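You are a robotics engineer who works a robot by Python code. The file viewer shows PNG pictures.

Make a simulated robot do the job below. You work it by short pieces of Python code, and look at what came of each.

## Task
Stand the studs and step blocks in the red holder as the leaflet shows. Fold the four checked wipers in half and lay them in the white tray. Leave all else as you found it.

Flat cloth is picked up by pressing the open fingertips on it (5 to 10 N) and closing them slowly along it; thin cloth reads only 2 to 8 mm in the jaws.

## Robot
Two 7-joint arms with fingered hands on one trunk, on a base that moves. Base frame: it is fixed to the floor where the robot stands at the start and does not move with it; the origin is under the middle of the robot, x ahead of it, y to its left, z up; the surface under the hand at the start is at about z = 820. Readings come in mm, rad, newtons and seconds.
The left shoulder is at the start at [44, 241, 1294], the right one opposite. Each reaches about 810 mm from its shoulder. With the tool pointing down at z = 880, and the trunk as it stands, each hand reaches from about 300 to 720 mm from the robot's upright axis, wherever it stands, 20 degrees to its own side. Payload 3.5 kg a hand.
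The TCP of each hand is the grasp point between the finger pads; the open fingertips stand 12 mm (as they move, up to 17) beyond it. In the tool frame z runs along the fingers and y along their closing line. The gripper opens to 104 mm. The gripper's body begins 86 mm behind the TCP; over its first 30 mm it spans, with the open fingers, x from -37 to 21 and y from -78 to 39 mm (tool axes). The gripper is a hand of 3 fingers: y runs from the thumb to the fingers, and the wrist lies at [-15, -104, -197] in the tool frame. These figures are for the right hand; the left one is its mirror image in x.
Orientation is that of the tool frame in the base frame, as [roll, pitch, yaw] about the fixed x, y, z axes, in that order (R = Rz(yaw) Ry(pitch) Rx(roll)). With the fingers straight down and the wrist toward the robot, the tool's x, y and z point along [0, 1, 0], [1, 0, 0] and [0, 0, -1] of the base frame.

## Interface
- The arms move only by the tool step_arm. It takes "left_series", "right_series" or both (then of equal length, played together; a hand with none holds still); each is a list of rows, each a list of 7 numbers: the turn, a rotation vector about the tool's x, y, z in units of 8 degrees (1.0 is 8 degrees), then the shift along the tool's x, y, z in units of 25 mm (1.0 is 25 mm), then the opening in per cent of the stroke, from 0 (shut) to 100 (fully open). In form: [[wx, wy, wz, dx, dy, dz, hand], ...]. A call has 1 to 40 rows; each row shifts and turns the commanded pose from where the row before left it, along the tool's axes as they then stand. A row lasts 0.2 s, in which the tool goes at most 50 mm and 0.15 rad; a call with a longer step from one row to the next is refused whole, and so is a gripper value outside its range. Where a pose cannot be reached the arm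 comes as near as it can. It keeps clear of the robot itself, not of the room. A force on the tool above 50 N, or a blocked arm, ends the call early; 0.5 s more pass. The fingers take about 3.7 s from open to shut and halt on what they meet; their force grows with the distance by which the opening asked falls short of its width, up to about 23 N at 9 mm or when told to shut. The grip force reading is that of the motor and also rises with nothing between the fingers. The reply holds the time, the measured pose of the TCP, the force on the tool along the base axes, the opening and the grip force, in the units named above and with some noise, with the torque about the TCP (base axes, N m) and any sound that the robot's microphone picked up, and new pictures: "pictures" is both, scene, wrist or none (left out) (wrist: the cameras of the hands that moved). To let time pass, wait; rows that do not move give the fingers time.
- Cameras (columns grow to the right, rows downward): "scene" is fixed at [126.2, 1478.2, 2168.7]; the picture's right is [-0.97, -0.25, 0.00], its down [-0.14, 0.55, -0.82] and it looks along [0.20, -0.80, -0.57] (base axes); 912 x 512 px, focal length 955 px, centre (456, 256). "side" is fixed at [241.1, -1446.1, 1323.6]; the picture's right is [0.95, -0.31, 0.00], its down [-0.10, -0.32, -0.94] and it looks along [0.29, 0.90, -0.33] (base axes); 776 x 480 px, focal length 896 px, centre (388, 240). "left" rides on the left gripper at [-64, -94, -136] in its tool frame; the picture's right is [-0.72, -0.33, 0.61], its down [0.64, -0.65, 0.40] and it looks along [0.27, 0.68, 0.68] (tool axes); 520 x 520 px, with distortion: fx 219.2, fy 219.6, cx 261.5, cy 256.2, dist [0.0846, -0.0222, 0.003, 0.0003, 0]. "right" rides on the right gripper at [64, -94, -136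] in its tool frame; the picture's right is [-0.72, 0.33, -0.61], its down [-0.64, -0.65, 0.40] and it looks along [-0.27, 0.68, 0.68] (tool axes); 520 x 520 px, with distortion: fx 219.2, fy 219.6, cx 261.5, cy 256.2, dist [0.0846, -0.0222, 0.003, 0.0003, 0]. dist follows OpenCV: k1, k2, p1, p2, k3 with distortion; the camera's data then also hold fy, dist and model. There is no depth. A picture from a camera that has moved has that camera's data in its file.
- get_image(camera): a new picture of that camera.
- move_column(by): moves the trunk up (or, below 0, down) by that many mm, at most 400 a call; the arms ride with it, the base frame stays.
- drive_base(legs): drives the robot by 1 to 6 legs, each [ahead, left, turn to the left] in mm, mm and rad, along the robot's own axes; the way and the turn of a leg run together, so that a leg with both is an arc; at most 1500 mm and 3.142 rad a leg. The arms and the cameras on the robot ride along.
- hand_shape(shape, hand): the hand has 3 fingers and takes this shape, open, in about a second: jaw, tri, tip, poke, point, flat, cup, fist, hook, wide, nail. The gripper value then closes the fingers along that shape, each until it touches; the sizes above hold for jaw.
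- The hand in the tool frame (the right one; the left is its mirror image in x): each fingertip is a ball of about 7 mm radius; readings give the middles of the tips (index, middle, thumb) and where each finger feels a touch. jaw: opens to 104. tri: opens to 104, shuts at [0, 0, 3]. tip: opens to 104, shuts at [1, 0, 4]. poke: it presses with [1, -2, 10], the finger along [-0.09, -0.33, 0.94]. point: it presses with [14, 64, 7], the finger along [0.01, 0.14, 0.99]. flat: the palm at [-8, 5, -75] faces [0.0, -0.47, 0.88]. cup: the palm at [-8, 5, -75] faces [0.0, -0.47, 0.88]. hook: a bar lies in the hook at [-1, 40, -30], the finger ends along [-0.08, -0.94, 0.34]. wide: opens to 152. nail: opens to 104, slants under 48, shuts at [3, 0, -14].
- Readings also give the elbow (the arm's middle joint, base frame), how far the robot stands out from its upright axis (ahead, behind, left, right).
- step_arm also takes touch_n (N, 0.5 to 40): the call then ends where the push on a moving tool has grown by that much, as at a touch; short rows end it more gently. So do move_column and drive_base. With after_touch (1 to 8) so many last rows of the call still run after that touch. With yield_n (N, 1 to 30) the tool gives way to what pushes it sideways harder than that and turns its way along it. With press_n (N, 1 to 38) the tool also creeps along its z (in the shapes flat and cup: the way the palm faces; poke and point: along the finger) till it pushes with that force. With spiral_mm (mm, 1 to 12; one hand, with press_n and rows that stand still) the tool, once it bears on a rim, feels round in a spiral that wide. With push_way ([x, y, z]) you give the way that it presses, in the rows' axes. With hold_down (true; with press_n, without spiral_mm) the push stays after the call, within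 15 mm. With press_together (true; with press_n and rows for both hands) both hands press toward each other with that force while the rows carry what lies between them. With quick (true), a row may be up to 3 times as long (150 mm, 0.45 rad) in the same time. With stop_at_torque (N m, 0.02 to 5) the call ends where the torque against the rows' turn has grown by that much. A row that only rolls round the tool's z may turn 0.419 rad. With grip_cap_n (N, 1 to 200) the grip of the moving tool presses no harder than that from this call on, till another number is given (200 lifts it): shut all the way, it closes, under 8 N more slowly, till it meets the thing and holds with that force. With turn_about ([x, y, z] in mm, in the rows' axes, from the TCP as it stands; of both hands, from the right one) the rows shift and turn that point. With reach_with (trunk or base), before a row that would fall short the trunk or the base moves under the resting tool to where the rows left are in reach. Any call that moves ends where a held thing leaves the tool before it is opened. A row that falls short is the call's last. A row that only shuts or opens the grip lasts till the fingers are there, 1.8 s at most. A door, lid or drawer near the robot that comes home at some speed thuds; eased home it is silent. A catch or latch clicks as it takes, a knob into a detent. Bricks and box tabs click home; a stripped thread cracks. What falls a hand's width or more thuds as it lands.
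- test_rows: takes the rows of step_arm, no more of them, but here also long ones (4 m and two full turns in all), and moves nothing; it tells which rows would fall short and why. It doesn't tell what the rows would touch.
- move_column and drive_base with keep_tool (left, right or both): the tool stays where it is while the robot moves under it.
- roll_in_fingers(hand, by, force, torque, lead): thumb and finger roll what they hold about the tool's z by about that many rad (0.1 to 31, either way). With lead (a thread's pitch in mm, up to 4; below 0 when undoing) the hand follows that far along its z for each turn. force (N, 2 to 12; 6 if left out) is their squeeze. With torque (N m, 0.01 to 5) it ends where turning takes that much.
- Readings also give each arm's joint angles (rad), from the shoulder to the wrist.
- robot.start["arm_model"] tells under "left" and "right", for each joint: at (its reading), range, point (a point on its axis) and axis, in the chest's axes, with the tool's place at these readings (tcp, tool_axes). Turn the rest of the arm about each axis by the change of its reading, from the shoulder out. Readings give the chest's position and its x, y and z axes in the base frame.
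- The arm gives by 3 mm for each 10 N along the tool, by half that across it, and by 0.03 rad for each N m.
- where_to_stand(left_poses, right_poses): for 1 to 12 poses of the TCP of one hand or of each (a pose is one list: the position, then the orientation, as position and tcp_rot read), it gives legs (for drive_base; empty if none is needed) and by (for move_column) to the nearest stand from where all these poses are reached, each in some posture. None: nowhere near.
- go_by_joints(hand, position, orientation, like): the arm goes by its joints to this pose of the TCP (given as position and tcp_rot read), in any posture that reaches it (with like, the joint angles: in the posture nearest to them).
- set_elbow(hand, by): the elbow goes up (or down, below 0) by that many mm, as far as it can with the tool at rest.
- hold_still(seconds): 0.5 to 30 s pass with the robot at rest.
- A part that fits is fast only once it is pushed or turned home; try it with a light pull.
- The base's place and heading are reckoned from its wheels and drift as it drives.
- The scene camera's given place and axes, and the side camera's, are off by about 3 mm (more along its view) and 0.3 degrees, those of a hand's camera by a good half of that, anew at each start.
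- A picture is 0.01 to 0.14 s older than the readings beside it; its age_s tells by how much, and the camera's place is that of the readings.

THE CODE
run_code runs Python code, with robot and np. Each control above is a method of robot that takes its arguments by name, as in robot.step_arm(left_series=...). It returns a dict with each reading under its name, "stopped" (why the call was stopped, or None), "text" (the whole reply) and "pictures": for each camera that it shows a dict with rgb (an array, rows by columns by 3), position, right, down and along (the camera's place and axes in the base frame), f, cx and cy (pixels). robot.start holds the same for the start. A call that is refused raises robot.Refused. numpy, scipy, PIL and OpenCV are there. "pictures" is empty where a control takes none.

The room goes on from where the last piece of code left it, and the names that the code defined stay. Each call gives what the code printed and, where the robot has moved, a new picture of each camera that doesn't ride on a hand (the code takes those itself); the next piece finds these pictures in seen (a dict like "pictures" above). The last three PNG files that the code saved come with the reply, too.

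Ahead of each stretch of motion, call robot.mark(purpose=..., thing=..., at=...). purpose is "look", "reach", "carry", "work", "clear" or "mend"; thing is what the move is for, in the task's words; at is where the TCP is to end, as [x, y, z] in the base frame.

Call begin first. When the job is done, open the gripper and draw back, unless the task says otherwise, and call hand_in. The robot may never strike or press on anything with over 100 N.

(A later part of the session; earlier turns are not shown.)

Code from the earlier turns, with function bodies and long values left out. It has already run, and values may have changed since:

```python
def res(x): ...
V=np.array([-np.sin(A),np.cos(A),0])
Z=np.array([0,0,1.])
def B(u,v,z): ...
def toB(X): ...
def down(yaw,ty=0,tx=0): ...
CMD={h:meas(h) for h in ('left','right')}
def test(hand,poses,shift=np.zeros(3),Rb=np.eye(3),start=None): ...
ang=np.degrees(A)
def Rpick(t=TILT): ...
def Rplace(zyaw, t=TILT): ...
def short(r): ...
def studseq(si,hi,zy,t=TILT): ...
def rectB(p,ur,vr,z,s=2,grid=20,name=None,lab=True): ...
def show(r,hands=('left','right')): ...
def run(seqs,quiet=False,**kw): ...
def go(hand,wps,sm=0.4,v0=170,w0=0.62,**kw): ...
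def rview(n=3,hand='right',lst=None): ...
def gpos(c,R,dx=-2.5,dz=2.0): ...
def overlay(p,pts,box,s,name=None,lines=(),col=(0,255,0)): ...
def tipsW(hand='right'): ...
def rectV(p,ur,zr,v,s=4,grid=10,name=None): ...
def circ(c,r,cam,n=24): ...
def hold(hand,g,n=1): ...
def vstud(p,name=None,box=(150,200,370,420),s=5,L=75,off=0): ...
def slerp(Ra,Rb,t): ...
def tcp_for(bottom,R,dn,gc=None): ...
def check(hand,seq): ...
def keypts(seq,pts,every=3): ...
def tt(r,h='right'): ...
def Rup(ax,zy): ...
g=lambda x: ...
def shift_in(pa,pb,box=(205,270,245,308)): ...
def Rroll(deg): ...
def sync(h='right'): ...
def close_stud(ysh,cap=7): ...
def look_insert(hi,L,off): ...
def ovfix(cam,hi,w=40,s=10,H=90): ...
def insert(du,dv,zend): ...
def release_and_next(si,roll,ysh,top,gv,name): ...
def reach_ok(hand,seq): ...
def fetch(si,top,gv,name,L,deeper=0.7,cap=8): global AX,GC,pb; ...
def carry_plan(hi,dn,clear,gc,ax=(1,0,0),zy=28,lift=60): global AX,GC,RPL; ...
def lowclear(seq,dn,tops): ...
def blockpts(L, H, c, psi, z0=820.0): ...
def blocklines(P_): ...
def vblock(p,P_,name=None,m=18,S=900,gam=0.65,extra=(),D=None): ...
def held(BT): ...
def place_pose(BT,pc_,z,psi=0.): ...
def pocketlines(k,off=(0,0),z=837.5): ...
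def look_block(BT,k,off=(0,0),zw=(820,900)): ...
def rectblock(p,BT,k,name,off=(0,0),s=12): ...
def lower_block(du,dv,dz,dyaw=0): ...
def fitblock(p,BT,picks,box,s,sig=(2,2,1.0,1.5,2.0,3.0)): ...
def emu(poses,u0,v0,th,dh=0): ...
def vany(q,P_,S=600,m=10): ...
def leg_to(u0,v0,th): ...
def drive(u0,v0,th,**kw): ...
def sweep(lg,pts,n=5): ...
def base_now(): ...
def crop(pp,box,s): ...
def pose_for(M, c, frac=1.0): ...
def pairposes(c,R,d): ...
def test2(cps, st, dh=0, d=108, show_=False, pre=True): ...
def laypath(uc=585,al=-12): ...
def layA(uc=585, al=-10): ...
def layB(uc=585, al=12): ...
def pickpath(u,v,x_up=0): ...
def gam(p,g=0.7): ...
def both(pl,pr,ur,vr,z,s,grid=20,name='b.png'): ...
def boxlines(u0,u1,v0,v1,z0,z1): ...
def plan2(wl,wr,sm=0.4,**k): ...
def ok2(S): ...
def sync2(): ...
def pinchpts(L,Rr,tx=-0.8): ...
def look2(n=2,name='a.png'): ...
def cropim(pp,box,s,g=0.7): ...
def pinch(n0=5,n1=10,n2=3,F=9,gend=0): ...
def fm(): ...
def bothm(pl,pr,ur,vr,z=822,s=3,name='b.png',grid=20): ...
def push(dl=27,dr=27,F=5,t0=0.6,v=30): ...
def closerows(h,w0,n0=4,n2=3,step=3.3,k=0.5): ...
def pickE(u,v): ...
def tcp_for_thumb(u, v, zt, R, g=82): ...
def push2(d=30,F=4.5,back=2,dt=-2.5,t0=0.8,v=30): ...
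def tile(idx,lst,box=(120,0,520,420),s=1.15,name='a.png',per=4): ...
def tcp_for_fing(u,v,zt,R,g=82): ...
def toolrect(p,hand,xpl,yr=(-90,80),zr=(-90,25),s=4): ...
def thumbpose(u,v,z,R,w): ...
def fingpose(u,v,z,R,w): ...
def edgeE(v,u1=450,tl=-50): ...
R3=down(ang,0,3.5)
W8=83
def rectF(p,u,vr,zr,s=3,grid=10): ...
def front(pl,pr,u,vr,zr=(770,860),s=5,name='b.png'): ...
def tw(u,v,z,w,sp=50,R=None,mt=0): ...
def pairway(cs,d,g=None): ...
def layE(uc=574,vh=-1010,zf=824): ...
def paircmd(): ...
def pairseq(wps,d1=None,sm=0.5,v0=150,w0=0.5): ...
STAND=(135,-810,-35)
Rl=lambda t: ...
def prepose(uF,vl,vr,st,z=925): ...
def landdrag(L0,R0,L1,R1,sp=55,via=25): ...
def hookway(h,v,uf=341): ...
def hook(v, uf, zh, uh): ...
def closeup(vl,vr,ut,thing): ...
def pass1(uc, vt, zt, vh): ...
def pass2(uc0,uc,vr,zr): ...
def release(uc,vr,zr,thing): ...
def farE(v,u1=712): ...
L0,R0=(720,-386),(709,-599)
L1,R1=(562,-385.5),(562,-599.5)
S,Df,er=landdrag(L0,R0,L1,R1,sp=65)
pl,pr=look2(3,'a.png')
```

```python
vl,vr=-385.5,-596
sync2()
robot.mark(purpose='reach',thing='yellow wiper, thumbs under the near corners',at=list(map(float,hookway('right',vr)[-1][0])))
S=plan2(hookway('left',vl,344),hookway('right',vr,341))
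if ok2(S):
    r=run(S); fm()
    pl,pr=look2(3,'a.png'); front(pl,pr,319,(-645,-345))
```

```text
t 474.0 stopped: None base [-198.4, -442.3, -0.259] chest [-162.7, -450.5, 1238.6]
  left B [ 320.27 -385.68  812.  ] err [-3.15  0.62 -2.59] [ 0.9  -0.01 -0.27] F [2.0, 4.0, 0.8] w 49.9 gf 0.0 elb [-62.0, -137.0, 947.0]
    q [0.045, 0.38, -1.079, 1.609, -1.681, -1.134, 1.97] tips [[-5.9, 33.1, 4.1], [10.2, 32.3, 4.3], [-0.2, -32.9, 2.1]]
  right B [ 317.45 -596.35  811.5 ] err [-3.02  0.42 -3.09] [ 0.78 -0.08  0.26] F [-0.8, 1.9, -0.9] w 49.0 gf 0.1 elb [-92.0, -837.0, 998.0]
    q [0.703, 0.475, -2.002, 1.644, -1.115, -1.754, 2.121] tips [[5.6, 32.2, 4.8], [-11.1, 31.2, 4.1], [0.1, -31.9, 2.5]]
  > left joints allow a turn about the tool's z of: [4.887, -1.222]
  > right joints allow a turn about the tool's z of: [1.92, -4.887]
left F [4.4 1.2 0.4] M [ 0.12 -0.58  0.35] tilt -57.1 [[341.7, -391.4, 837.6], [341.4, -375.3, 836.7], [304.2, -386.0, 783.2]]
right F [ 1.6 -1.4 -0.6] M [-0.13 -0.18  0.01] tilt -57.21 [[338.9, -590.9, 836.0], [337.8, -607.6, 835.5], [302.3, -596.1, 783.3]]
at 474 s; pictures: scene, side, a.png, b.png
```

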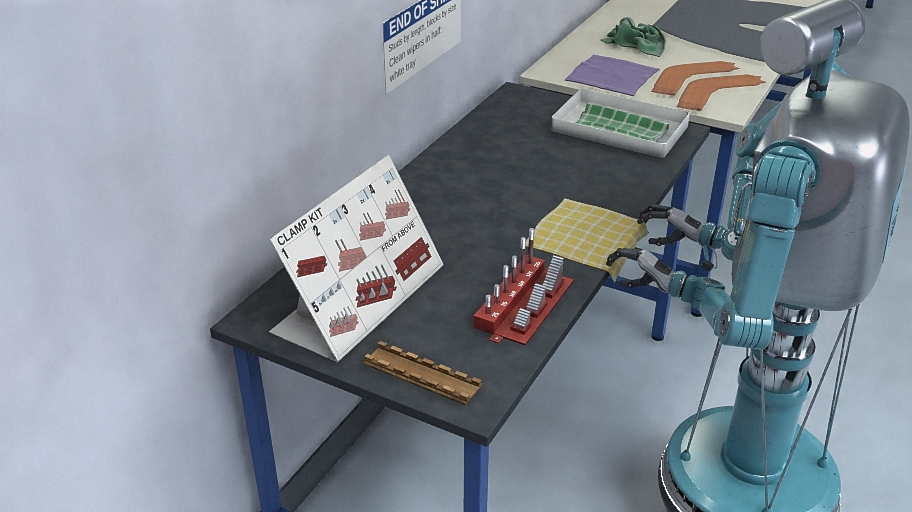

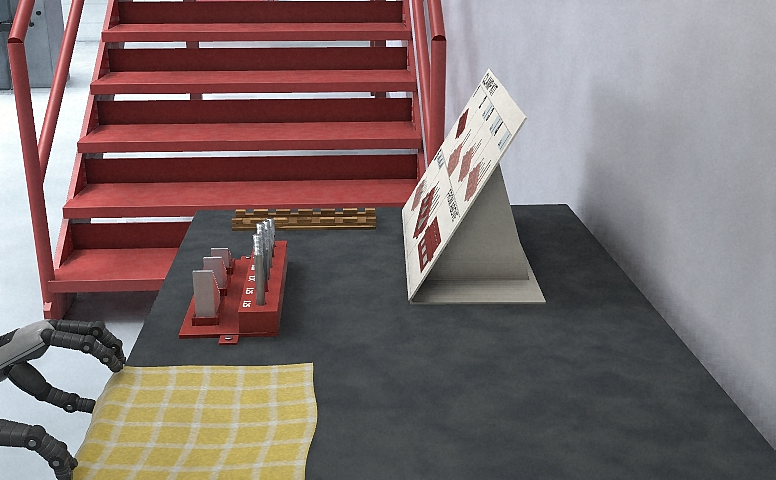

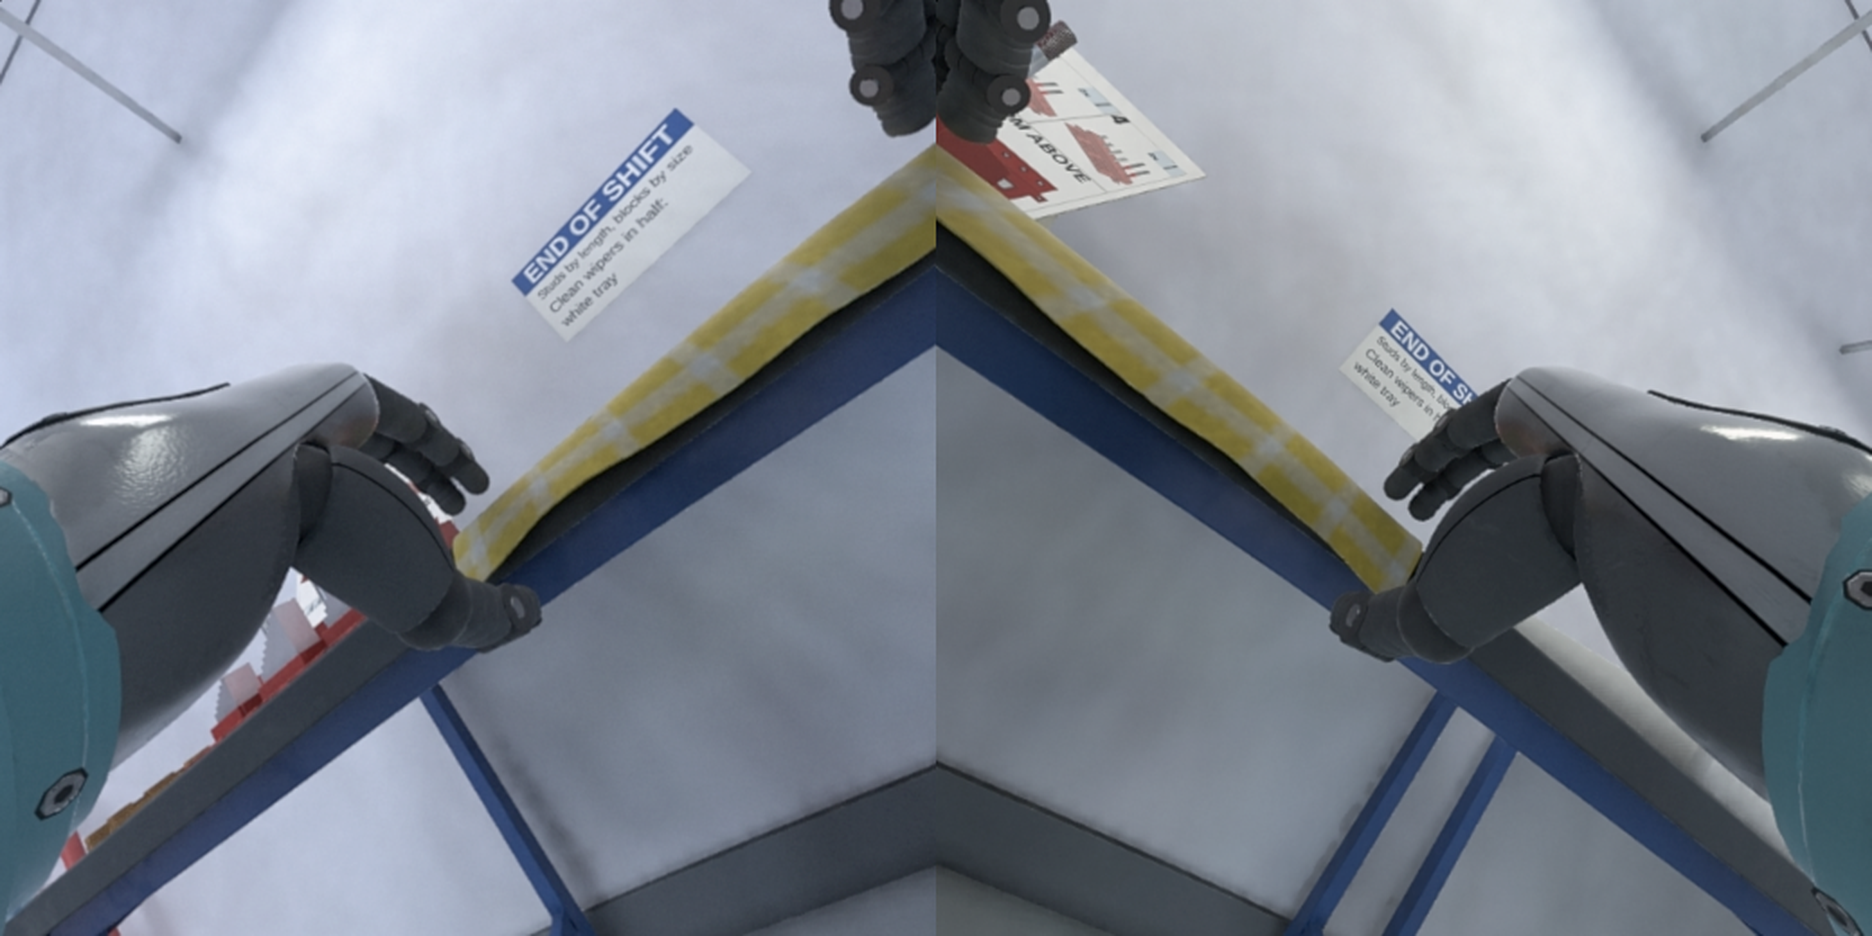

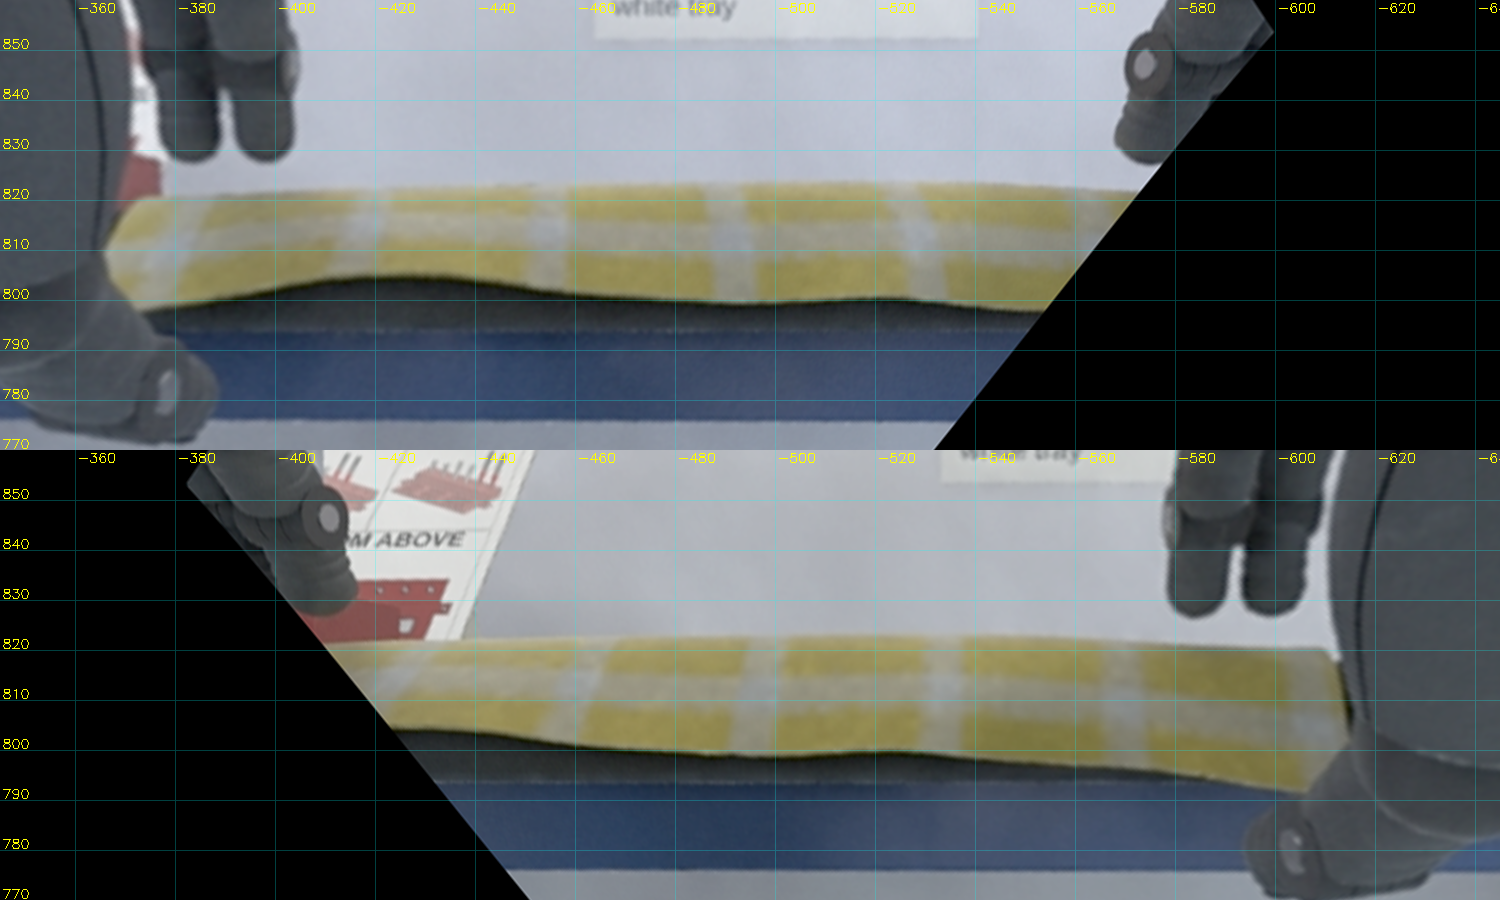

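```python
sync2()
HL=hook(vl,343,799.5,325); HR=hook(vr,340,793,323)
HL[-1]=tw(328,vl,821,30); HR[-1]=tw(324.5,vr,821,30)
S=plan2(HL,HR,sm=0.2)
if ok2(S):
    r=run(S); fm()
    pl,pr=look2(3,'a.png'); front(pl,pr,319,(-645,-345))
```

```text
t 476.1 stopped: None base [-198.4, -442.3, -0.259] chest [-162.9, -450.4, 1239.1]
  left B [ 337.78 -385.09  841.9 ] err [ 0.07  0.4  -0.09] [-0.13  0.33  0.27] F [2.1, 4.4, 0.1] w 31.0 gf 0.0 elb [-55.0, -133.0, 949.0]
    q [0.063, 0.396, -1.045, 1.703, -1.634, -1.094, 1.873] tips [[-6.8, 21.1, 4.9], [11.0, 22.1, 3.6], [-0.4, -23.0, 3.2]]
  right B [ 334.64 -595.74  841.9 ] err [ 0.39  0.17 -0.09] [ 0.21  0.15 -0.23] F [-1.0, 2.3, -2.5] w 31.7 gf 0.1 elb [-96.0, -852.0, 1007.0]
    q [0.71, 0.534, -1.909, 1.747, -1.145, -1.682, 2.032] tips [[6.0, 20.5, 3.5], [-10.8, 22.4, 3.5], [-0.5, -23.7, 3.2]]
  > left joints allow a turn about the tool's z of: [4.887, -1.047]
  > right joints allow a turn about the tool's z of: [2.094, -4.887]
left F [4.8 0.6 0.8] M [ 0.   -0.63  0.38] tilt -58.13 [[353.1, -392.0, 857.2], [352.5, -374.2, 858.8], [328.4, -385.4, 820.7]]
right F [ 2.  -2.9  0. ] M [-0.34 -0.23  0.05] tilt -57.79 [[348.5, -589.6, 857.4], [349.6, -606.4, 859.0], [324.7, -596.3, 820.1]]
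at 476 s; pictures: scene, side, a.png, b.png
```

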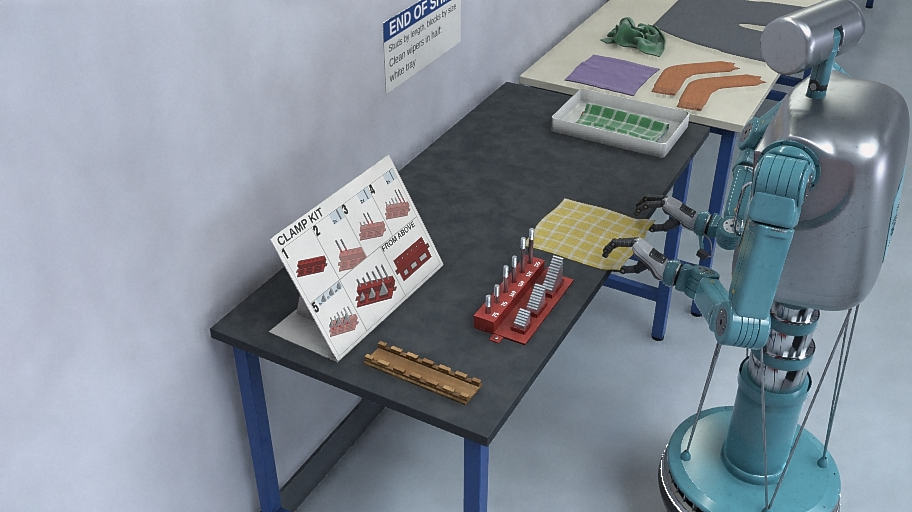

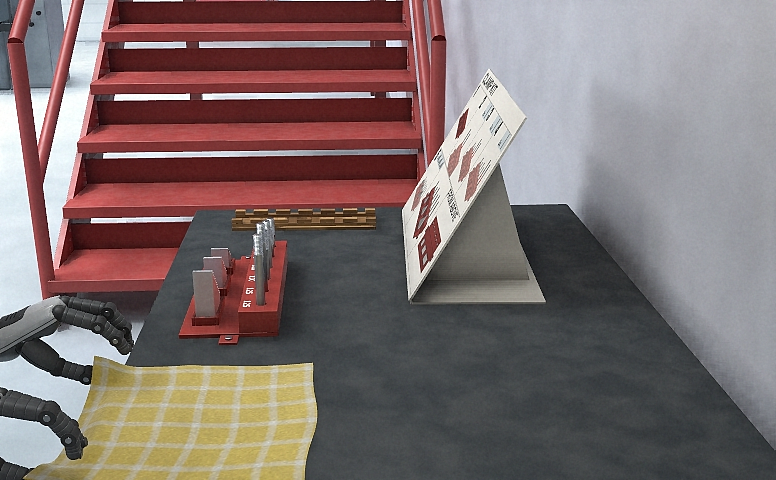

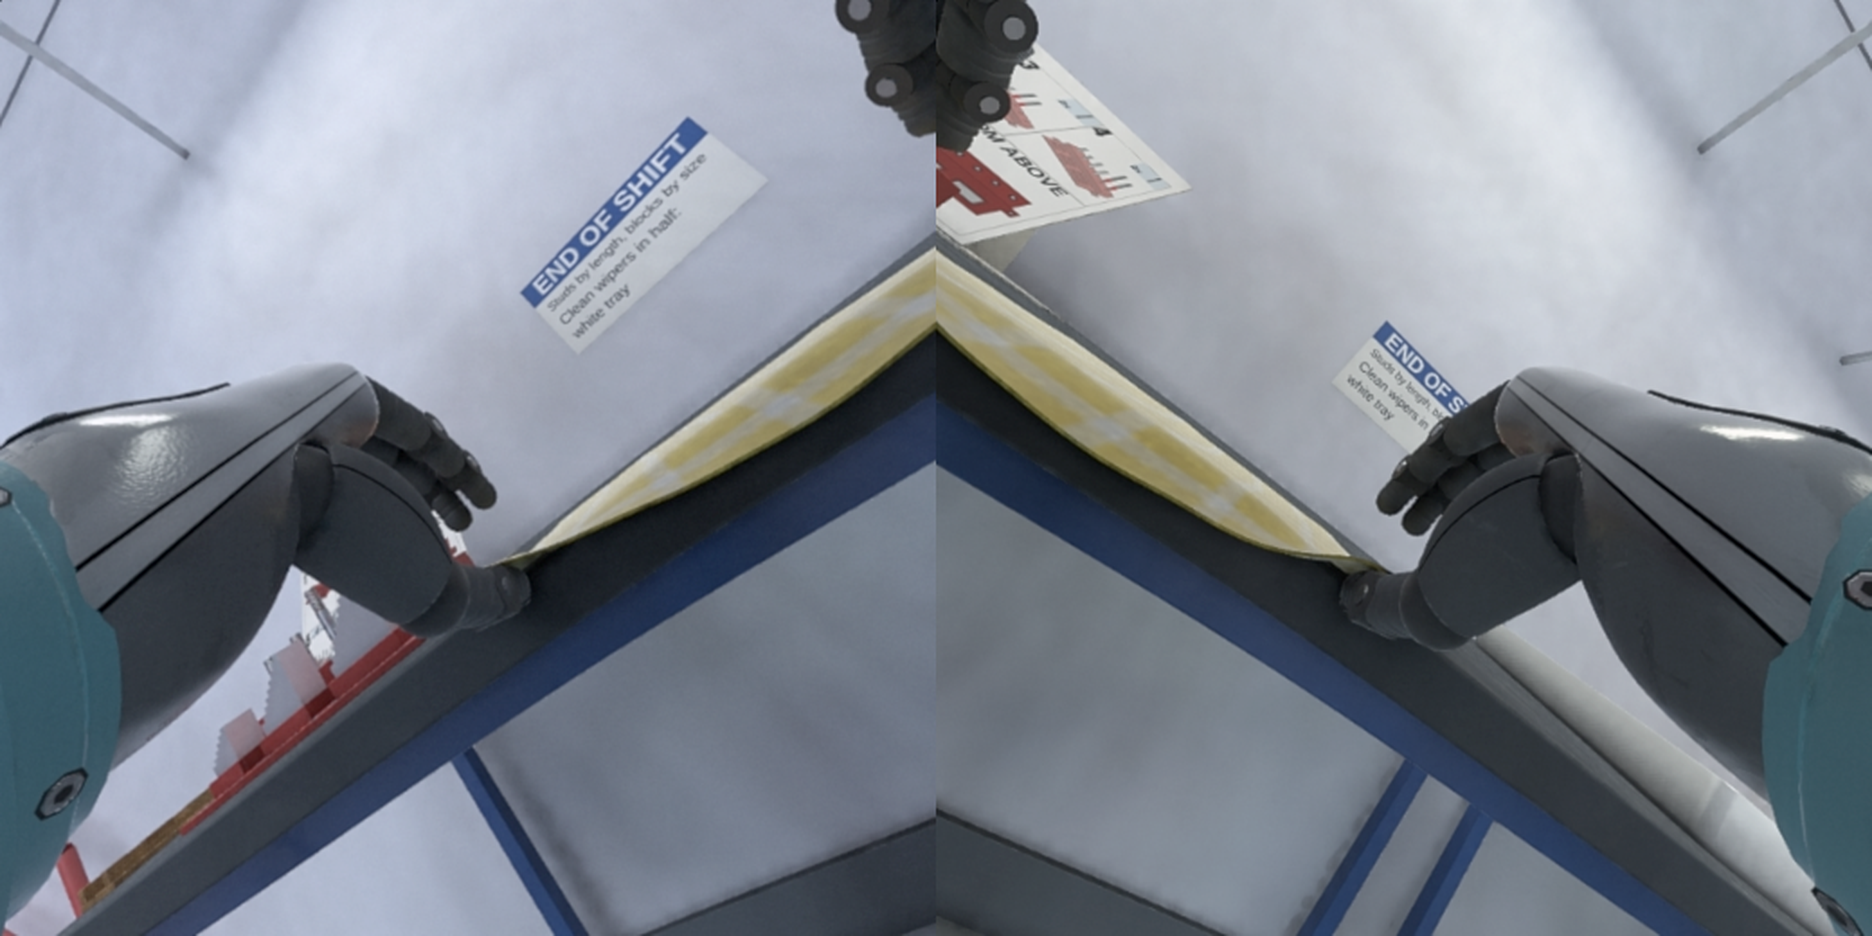

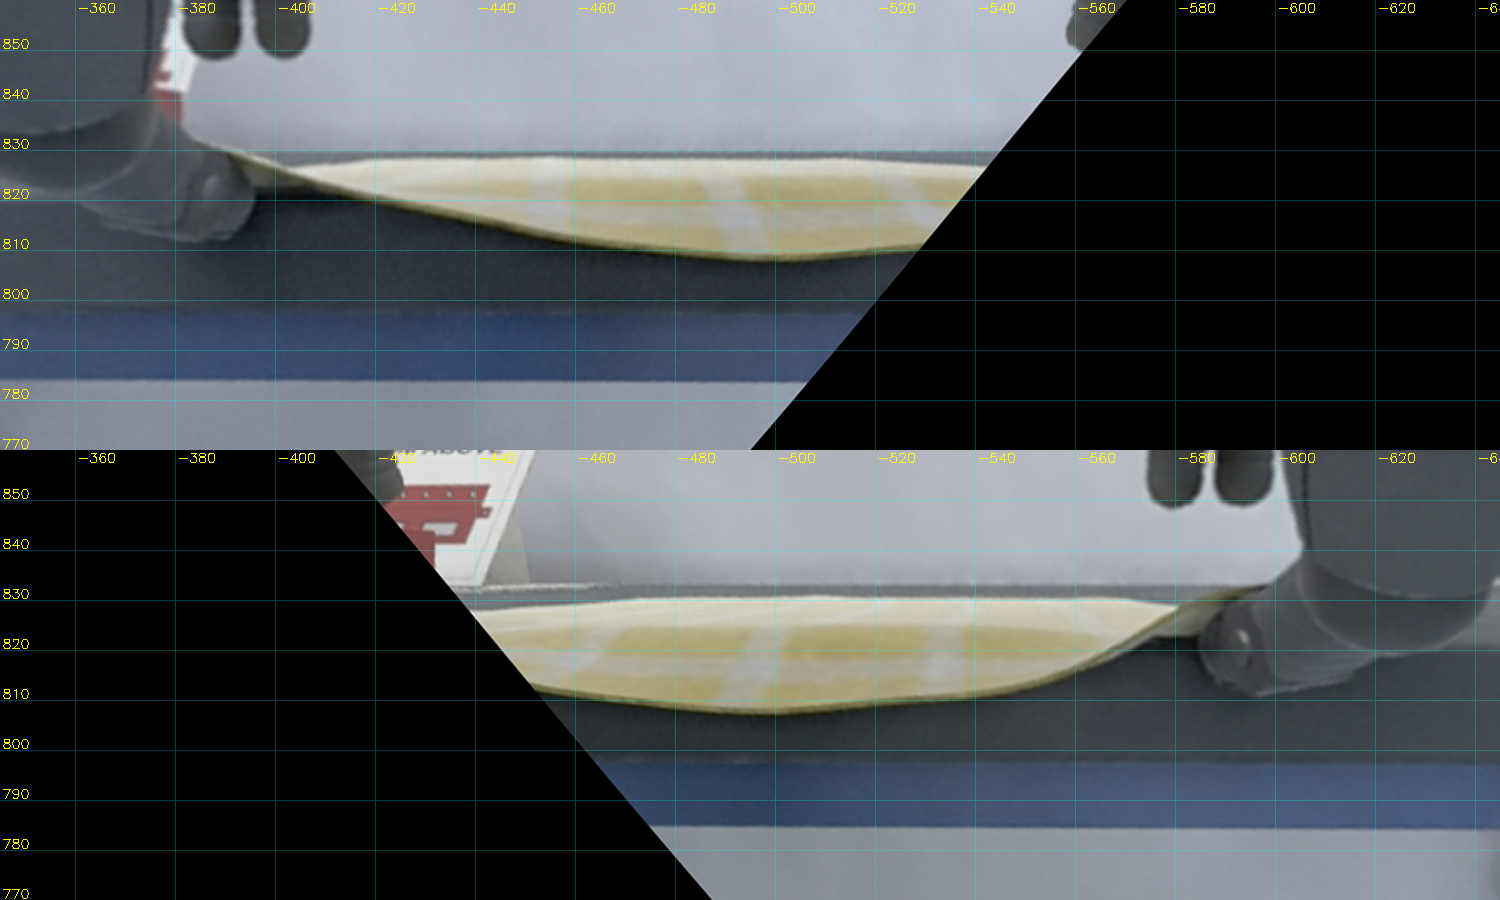

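```python
robot.mark(purpose='reach',thing='yellow wiper, pinch the near corners',at=list(map(float,tw(324.5,vr,823.5,0)[0])))
r=run(plan2([tw(328,vl,823.5,0,mt=1.2),tw(328,vl,823.5,0,mt=0.4)],[tw(324.5,vr,823.5,0,mt=1.2),tw(324.5,vr,823.5,0,mt=0.4)],sm=0.2),grip_cap_n=12); fm()
vc=(vl+vr)/2; dd=abs(vl-vr)/2-0.5
e=emu(layE()[:1],*STAND)[0]; e=(e[0]-V*35,e[1])
print(toB(e[0]),[toB(x[0]) for x in pairposes(e[0],e[1],dd).values()])
robot.mark(purpose='carry',thing='yellow wiper, lift it by its near corners',at=list(map(float,pairposes(e[0],e[1],dd)['right'][0])))
S=pairseq([(B(332,vc,860),down(ang,0,-55),None,70),(B(370,vc,935),down(ang,0,-42),None,110)],d1=dd,sm=0.4)
if ok2(S):
    r=run(S); fm()
    pl,pr=look2(3,'a.png')
```

```text
t 478.7 stopped: None base [-198.4, -442.3, -0.259] chest [-162.8, -450.4, 1239.1]
  left B [ 330.31 -385.37  832.2 ] err [0.47 0.02 0.43] [-0.19  0.3   0.22] F [2.6, 3.1, 1.9] w 0.0 gf 11.8 elb [-58.0, -134.0, 948.0]
    q [0.052, 0.391, -1.058, 1.67, -1.662, -1.114, 1.911] tips [[-8.1, 2.8, 4.1], [11.4, -0.8, 3.8], [-1.4, -8.6, 3.9]]
  right B [ 326.88 -595.68  831.8 ] err [0.58 0.19 0.03] [ 0.1   0.2  -0.26] F [-0.5, 2.7, -0.7] w 0.0 gf 11.7 elb [-100.0, -847.0, 1002.0]
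    q [0.684, 0.522, -1.916, 1.712, -1.162, -1.691, 2.053] tips [[6.4, 2.1, 4.6], [-11.3, 0.3, 3.7], [-0.4, -9.1, 4.7]]
  > left joints allow a turn about the tool's z of: [4.887, -1.222]
  > right joints allow a turn about the tool's z of: [2.094, -4.887]
left F [3.7 2.5 0.5] M [ 0.13 -0.49  0.33] tilt -58.19 [[335.3, -393.5, 832.4], [333.1, -373.9, 829.6], [329.1, -386.7, 822.8]]
right F [ 2.5 -1.2 -0.6] M [-0.15 -0.28  0.05] tilt -57.9 [[331.9, -589.2, 831.1], [330.2, -607.0, 830.1], [326.0, -596.1, 821.6]]
[ 390.44 -424.63 1150.  ] [array([ 476.74, -365.26, 1150.  ]), array([ 304.14, -484.01, 1150.  ])]
t 481.0 stopped: None base [-198.4, -442.3, -0.259] chest [-162.7, -450.5, 1238.5]
  left B [ 369.85 -386.54  935.  ] err [-0.27 -0.48  0.  ] [-0.09  0.19  0.3 ] F [1.8, 2.6, 0.3] w 0.0 gf 11.7 elb [-26.0, -141.0, 950.0]
    q [0.152, 0.387, -0.885, 2.178, -0.887, -1.126, 1.101] tips [[-8.0, 1.1, 3.7], [11.4, -0.8, 3.8], [-0.1, -7.1, 2.9]]
  right B [ 370.87 -594.87  935.6 ] err [1.   0.39 0.6 ] [-0.09  0.16 -0.27] F [-0.8, 2.1, -1.3] w 0.0 gf 11.6 elb [-69.0, -897.0, 1064.0]
    q [0.942, 0.677, -1.726, 2.213, -0.635, -1.597, 1.689] tips [[6.4, 2.1, 4.6], [-11.3, 0.3, 3.7], [-0.4, -9.1, 4.7]]
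  > left joints allow a turn about the tool's z of: [5.585, -0.698]
  > right joints allow a turn about the tool's z of: [1.571, -1.92]
left F [3.  1.  0.5] M [ 0.08 -0.41  0.27] tilt -42.09 [[373.1, -394.5, 932.9], [371.8, -375.1, 931.7], [366.5, -386.6, 928.1]]
right F [ 1.8 -1.8  0.1] M [-0.21 -0.24  0.05] tilt -42.09 [[375.5, -588.4, 933.6], [373.6, -606.2, 933.1], [367.3, -595.3, 926.0]]
at 481 s; pictures: scene, side, a.png
```

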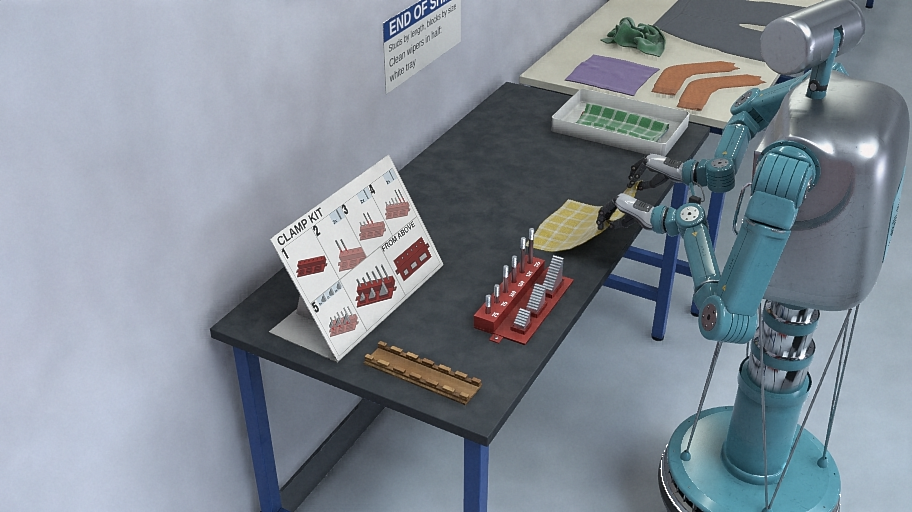

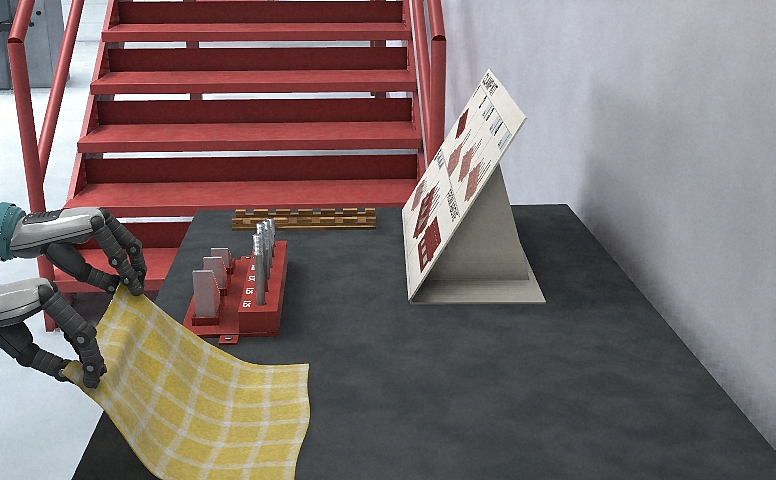

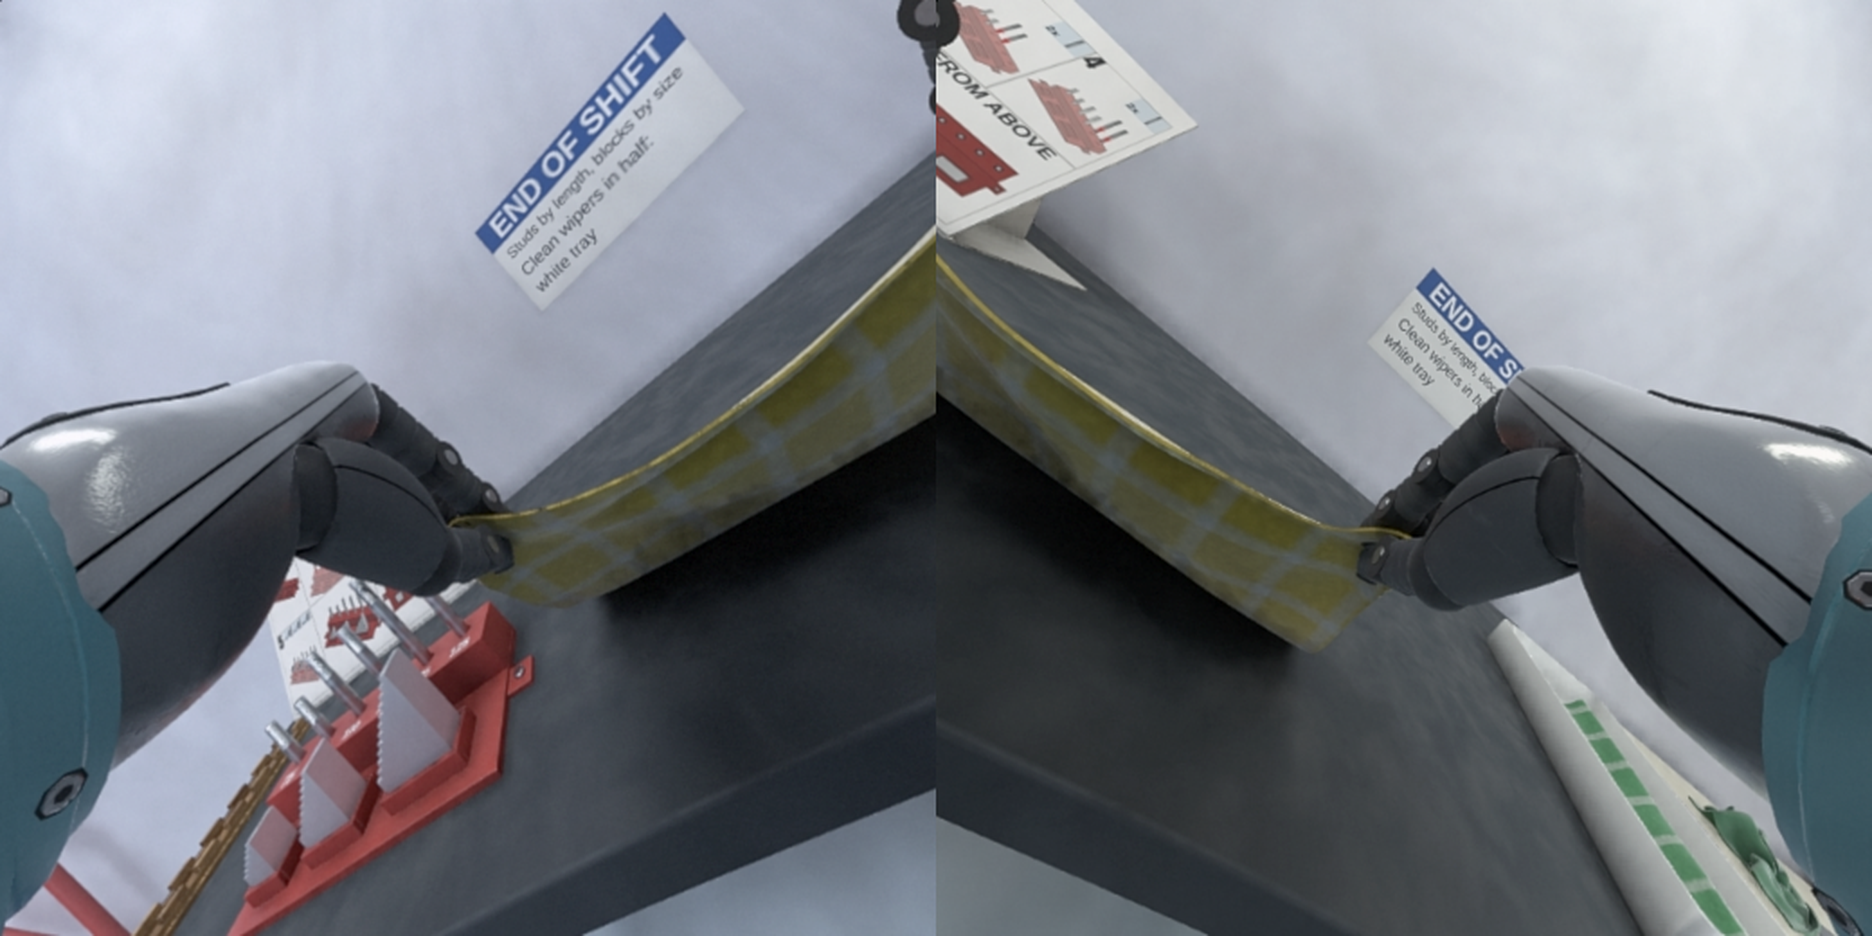

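```python
dd=106.2
S=pairseq([(B(422,vc,1030),down(ang,0,-28)),(B(427,vc+4,1108),down(ang-8,0,-20)),(e[0]+Z*5,e[1])],d1=dd)
if ok2(S):
    r=run(S); fm()
    if not r['stopped']:
        STAND2=(135,-820,-35)
        lg=leg_to(*STAND2); sweep(lg,[CMD['left'][0],CMD['right'][0]],5)
        tgt=B(448,-1044,1155)
        robot.mark(purpose='carry',thing='yellow wiper, to the white tray',at=list(map(float,tgt)))
        r=drive(*STAND2); fm()
        pl,pr=look2(3,'a.png'); pl,pr=look2(3,'a.png'); both(pl,pr,(360,790),(-1220,-920),868,2.2,20)
```

```text
t 485.2 stopped: None base [-198.4, -442.3, -0.259] chest [-162.4, -450.4, 1238.5]
  left B [ 479.   -366.47 1154.5 ] err [ 0.52 -2.23 -0.5 ] [-0.1   0.29  0.04] F [1.0, 0.2, -1.1] w 0.0 gf 12.6 elb [190.9, -213.0, 1105.0]
    q [1.112, 0.293, -0.279, 1.655, 1.058, -1.651, -0.26] tips [[-8.1, 0.5, 4.6], [10.3, -0.3, 4.8], [1.0, -7.2, 3.1]]
  right B [ 303.37 -483.6  1155.1 ] err [0.72 1.09 0.1 ] [-0.27 -0.02  0.08] F [-0.2, 0.4, -0.4] w 0.0 gf 11.8 elb [46.0, -665.0, 1403.0]
    q [2.309, -0.197, -1.799, 1.689, 1.768, -2.014, 2.637] tips [[5.6, 3.4, 3.8], [-11.3, 0.3, 3.7], [0.0, -7.6, 3.0]]
  > left joints allow a turn about the tool's z of: [1.396, -1.222]
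  > right joints allow a turn about the tool's z of: [0.698, -5.236]
left F [ 1.  -0.1  1.1] M [-0.08 -0.19  0.08] tilt -15.1 [[473.3, -372.4, 1150.1], [488.0, -361.4, 1149.8], [476.4, -360.8, 1149.6]]
right F [-0.1 -0.5  0.3] M [-0.1   0.04 -0.04] tilt -15.27 [[310.4, -484.0, 1152.3], [294.8, -491.0, 1151.6], [299.7, -478.2, 1150.2]]
0.0 [ -82. -478.    0.] [[478.0, -364.0, 1155.0], [303.0, -485.0, 1155.0]]
0.25 [  -9. -550.    0.] [[562.0, -522.0, 1155.0], [371.0, -615.0, 1155.0]]
0.5 [  53. -632.    0.] [[621.0, -690.0, 1155.0], [418.0, -753.0, 1155.0]]
0.75 [ 101. -723.    0.] [[654.0, -866.0, 1155.0], [444.0, -897.0, 1155.0]]
1.0 [ 135. -820.    0.] [[660.0, -1044.0, 1155.0], [448.0, -1044.0, 1155.0]]
leg [ 315.44 -263.87   -0.6 ] -> base [ 138.47 -812.66    0.  ] -34.93379056734243
t 488.2 stopped: None base [-68.7, -821.5, -0.862] chest [-48.3, -850.7, 1238.6]
  left B [  659.81 -1040.88  1155.6 ] err [0. 0. 0.] [0. 0. 0.] F [0.2, 0.5, -1.3] w 0.0 gf 11.9 elb [378.0, -857.1, 1106.0]
    q [1.117, 0.293, -0.283, 1.655, 1.056, -1.656, -0.257] tips [[-8.7, -0.1, 2.1], [10.3, -0.3, 4.8], [2.5, -5.8, 3.4]]
  right B [  448.9  -1038.74  1155.6 ] err [0. 0. 0.] [0. 0. 0.] F [0.3, 0.5, -0.4] w 0.0 gf 11.9 elb [2.0, -1147.0, 1404.0]
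    q [2.309, -0.197, -1.799, 1.691, 1.766, -2.014, 2.635] tips [[5.6, 3.4, 3.8], [-11.3, 0.3, 3.7], [1.2, -7.6, 3.5]]
left F [ 0.1 -0.8  1.1] M [-0.19 -0.03  0.  ] tilt -14.82 [[651.1, -1041.3, 1153.5], [670.1, -1041.8, 1150.9], [662.3, -1036.1, 1150.8]]
right F [ 0.2 -0.6  0.2] M [-0.1   0.01 -0.01] tilt -15.39 [[454.5, -1043.0, 1152.8], [437.6, -1040.0, 1152.1], [450.1, -1032.3, 1150.2]]
at 490 s; pictures: scene, side, a.png, b.png
```

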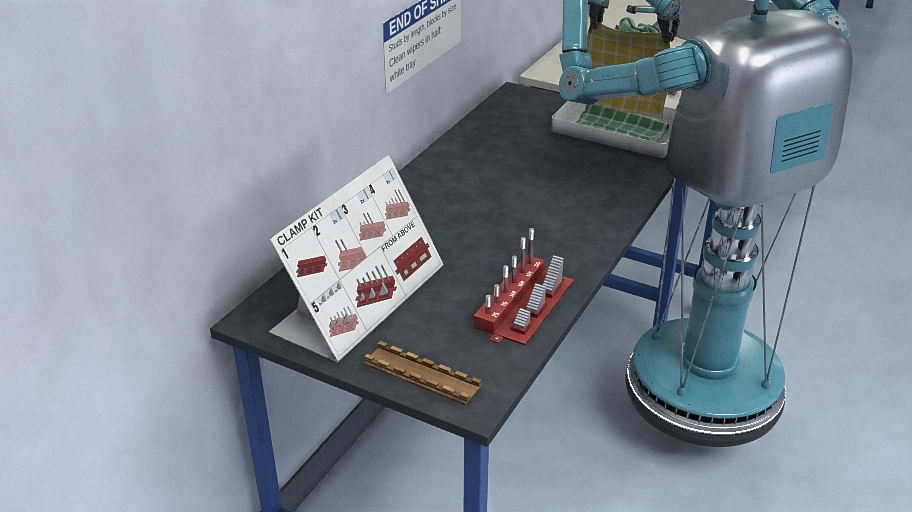

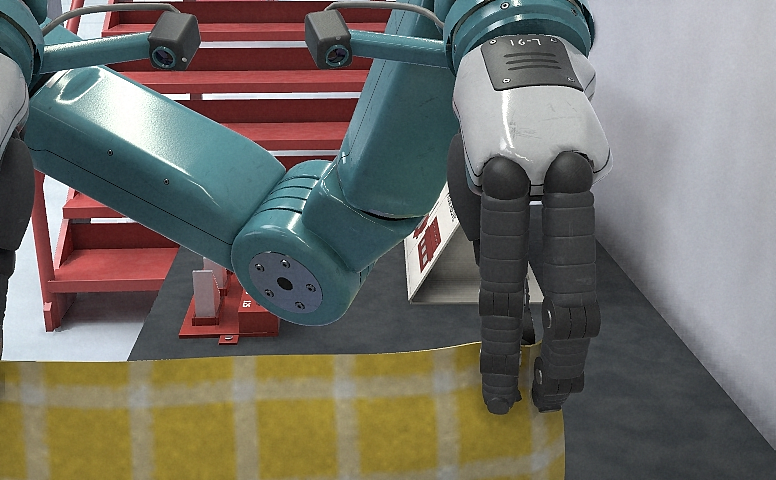

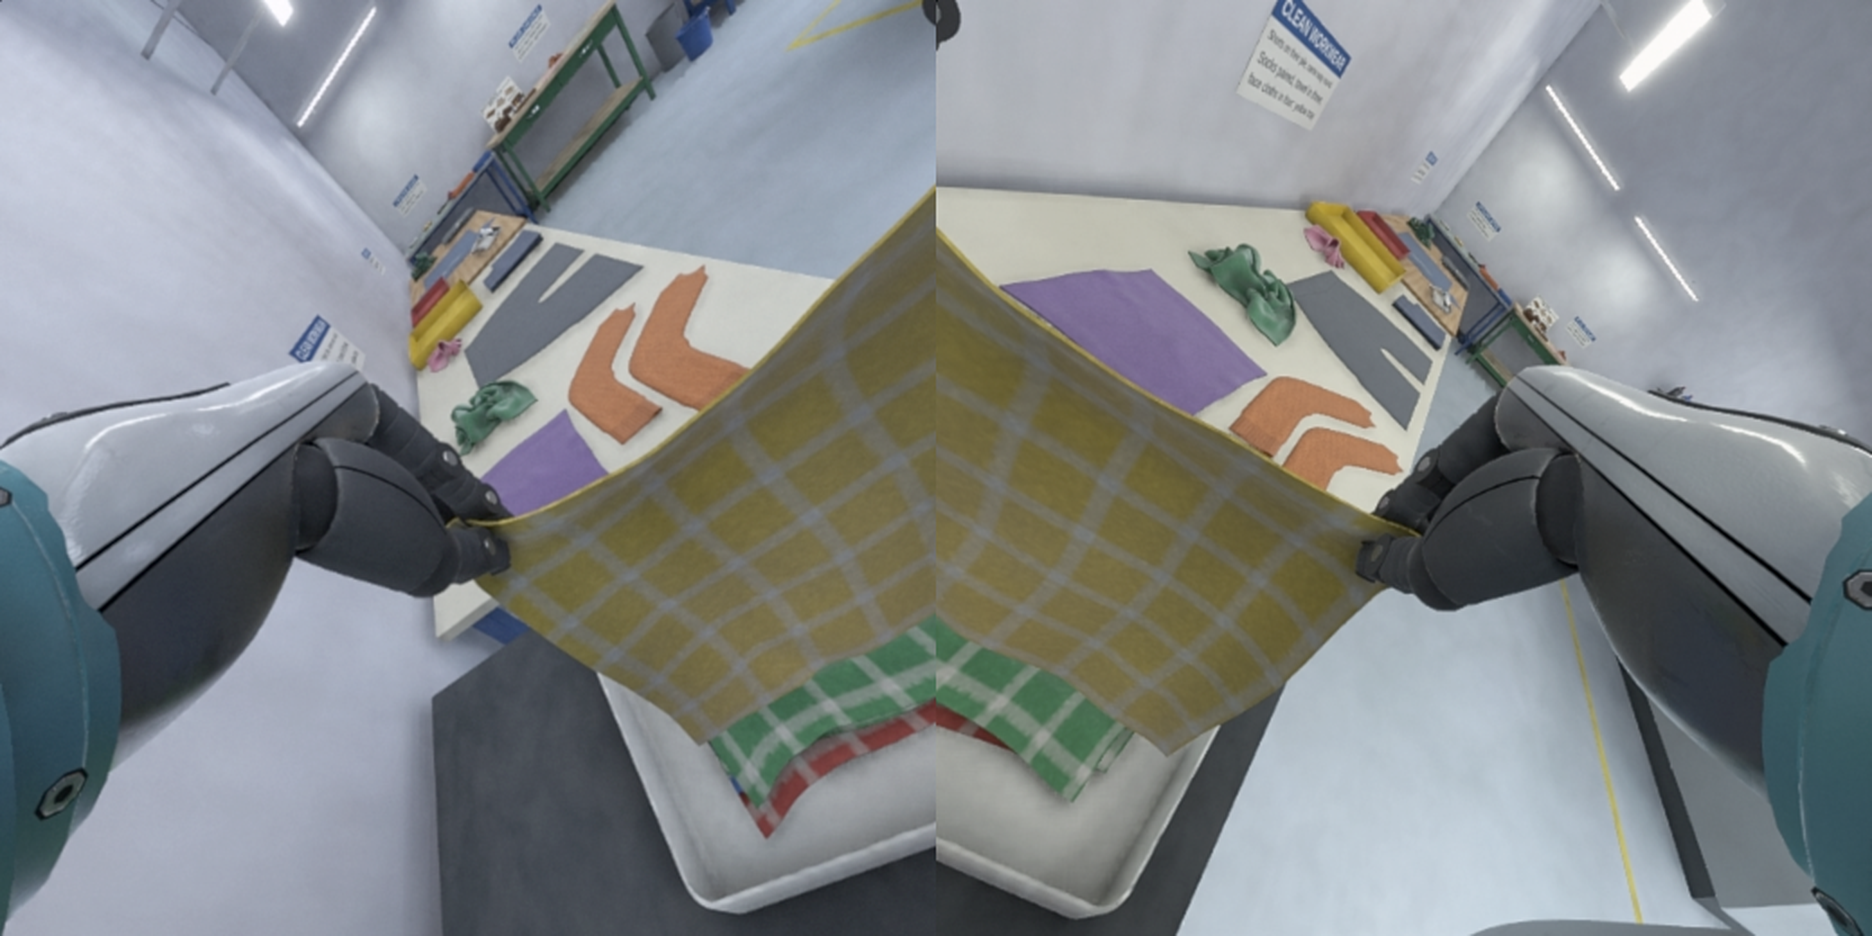

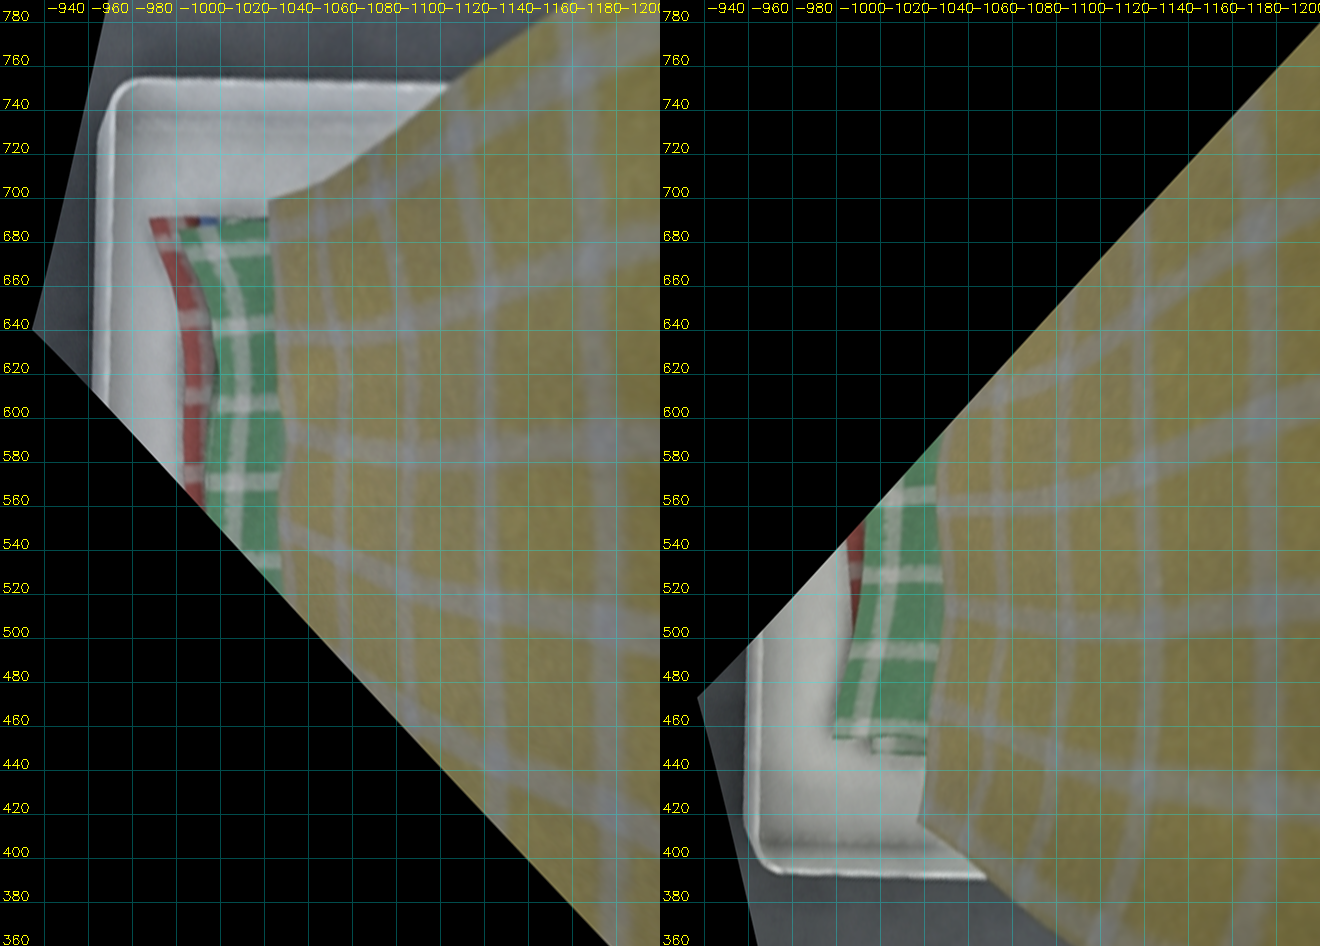

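```python
pl,pr=look2(3,'a.png'); both(pl,pr,(400,750),(-1120,-940),917,3,20)
```

```text
at 490 s; pictures: a.png, b.png
```

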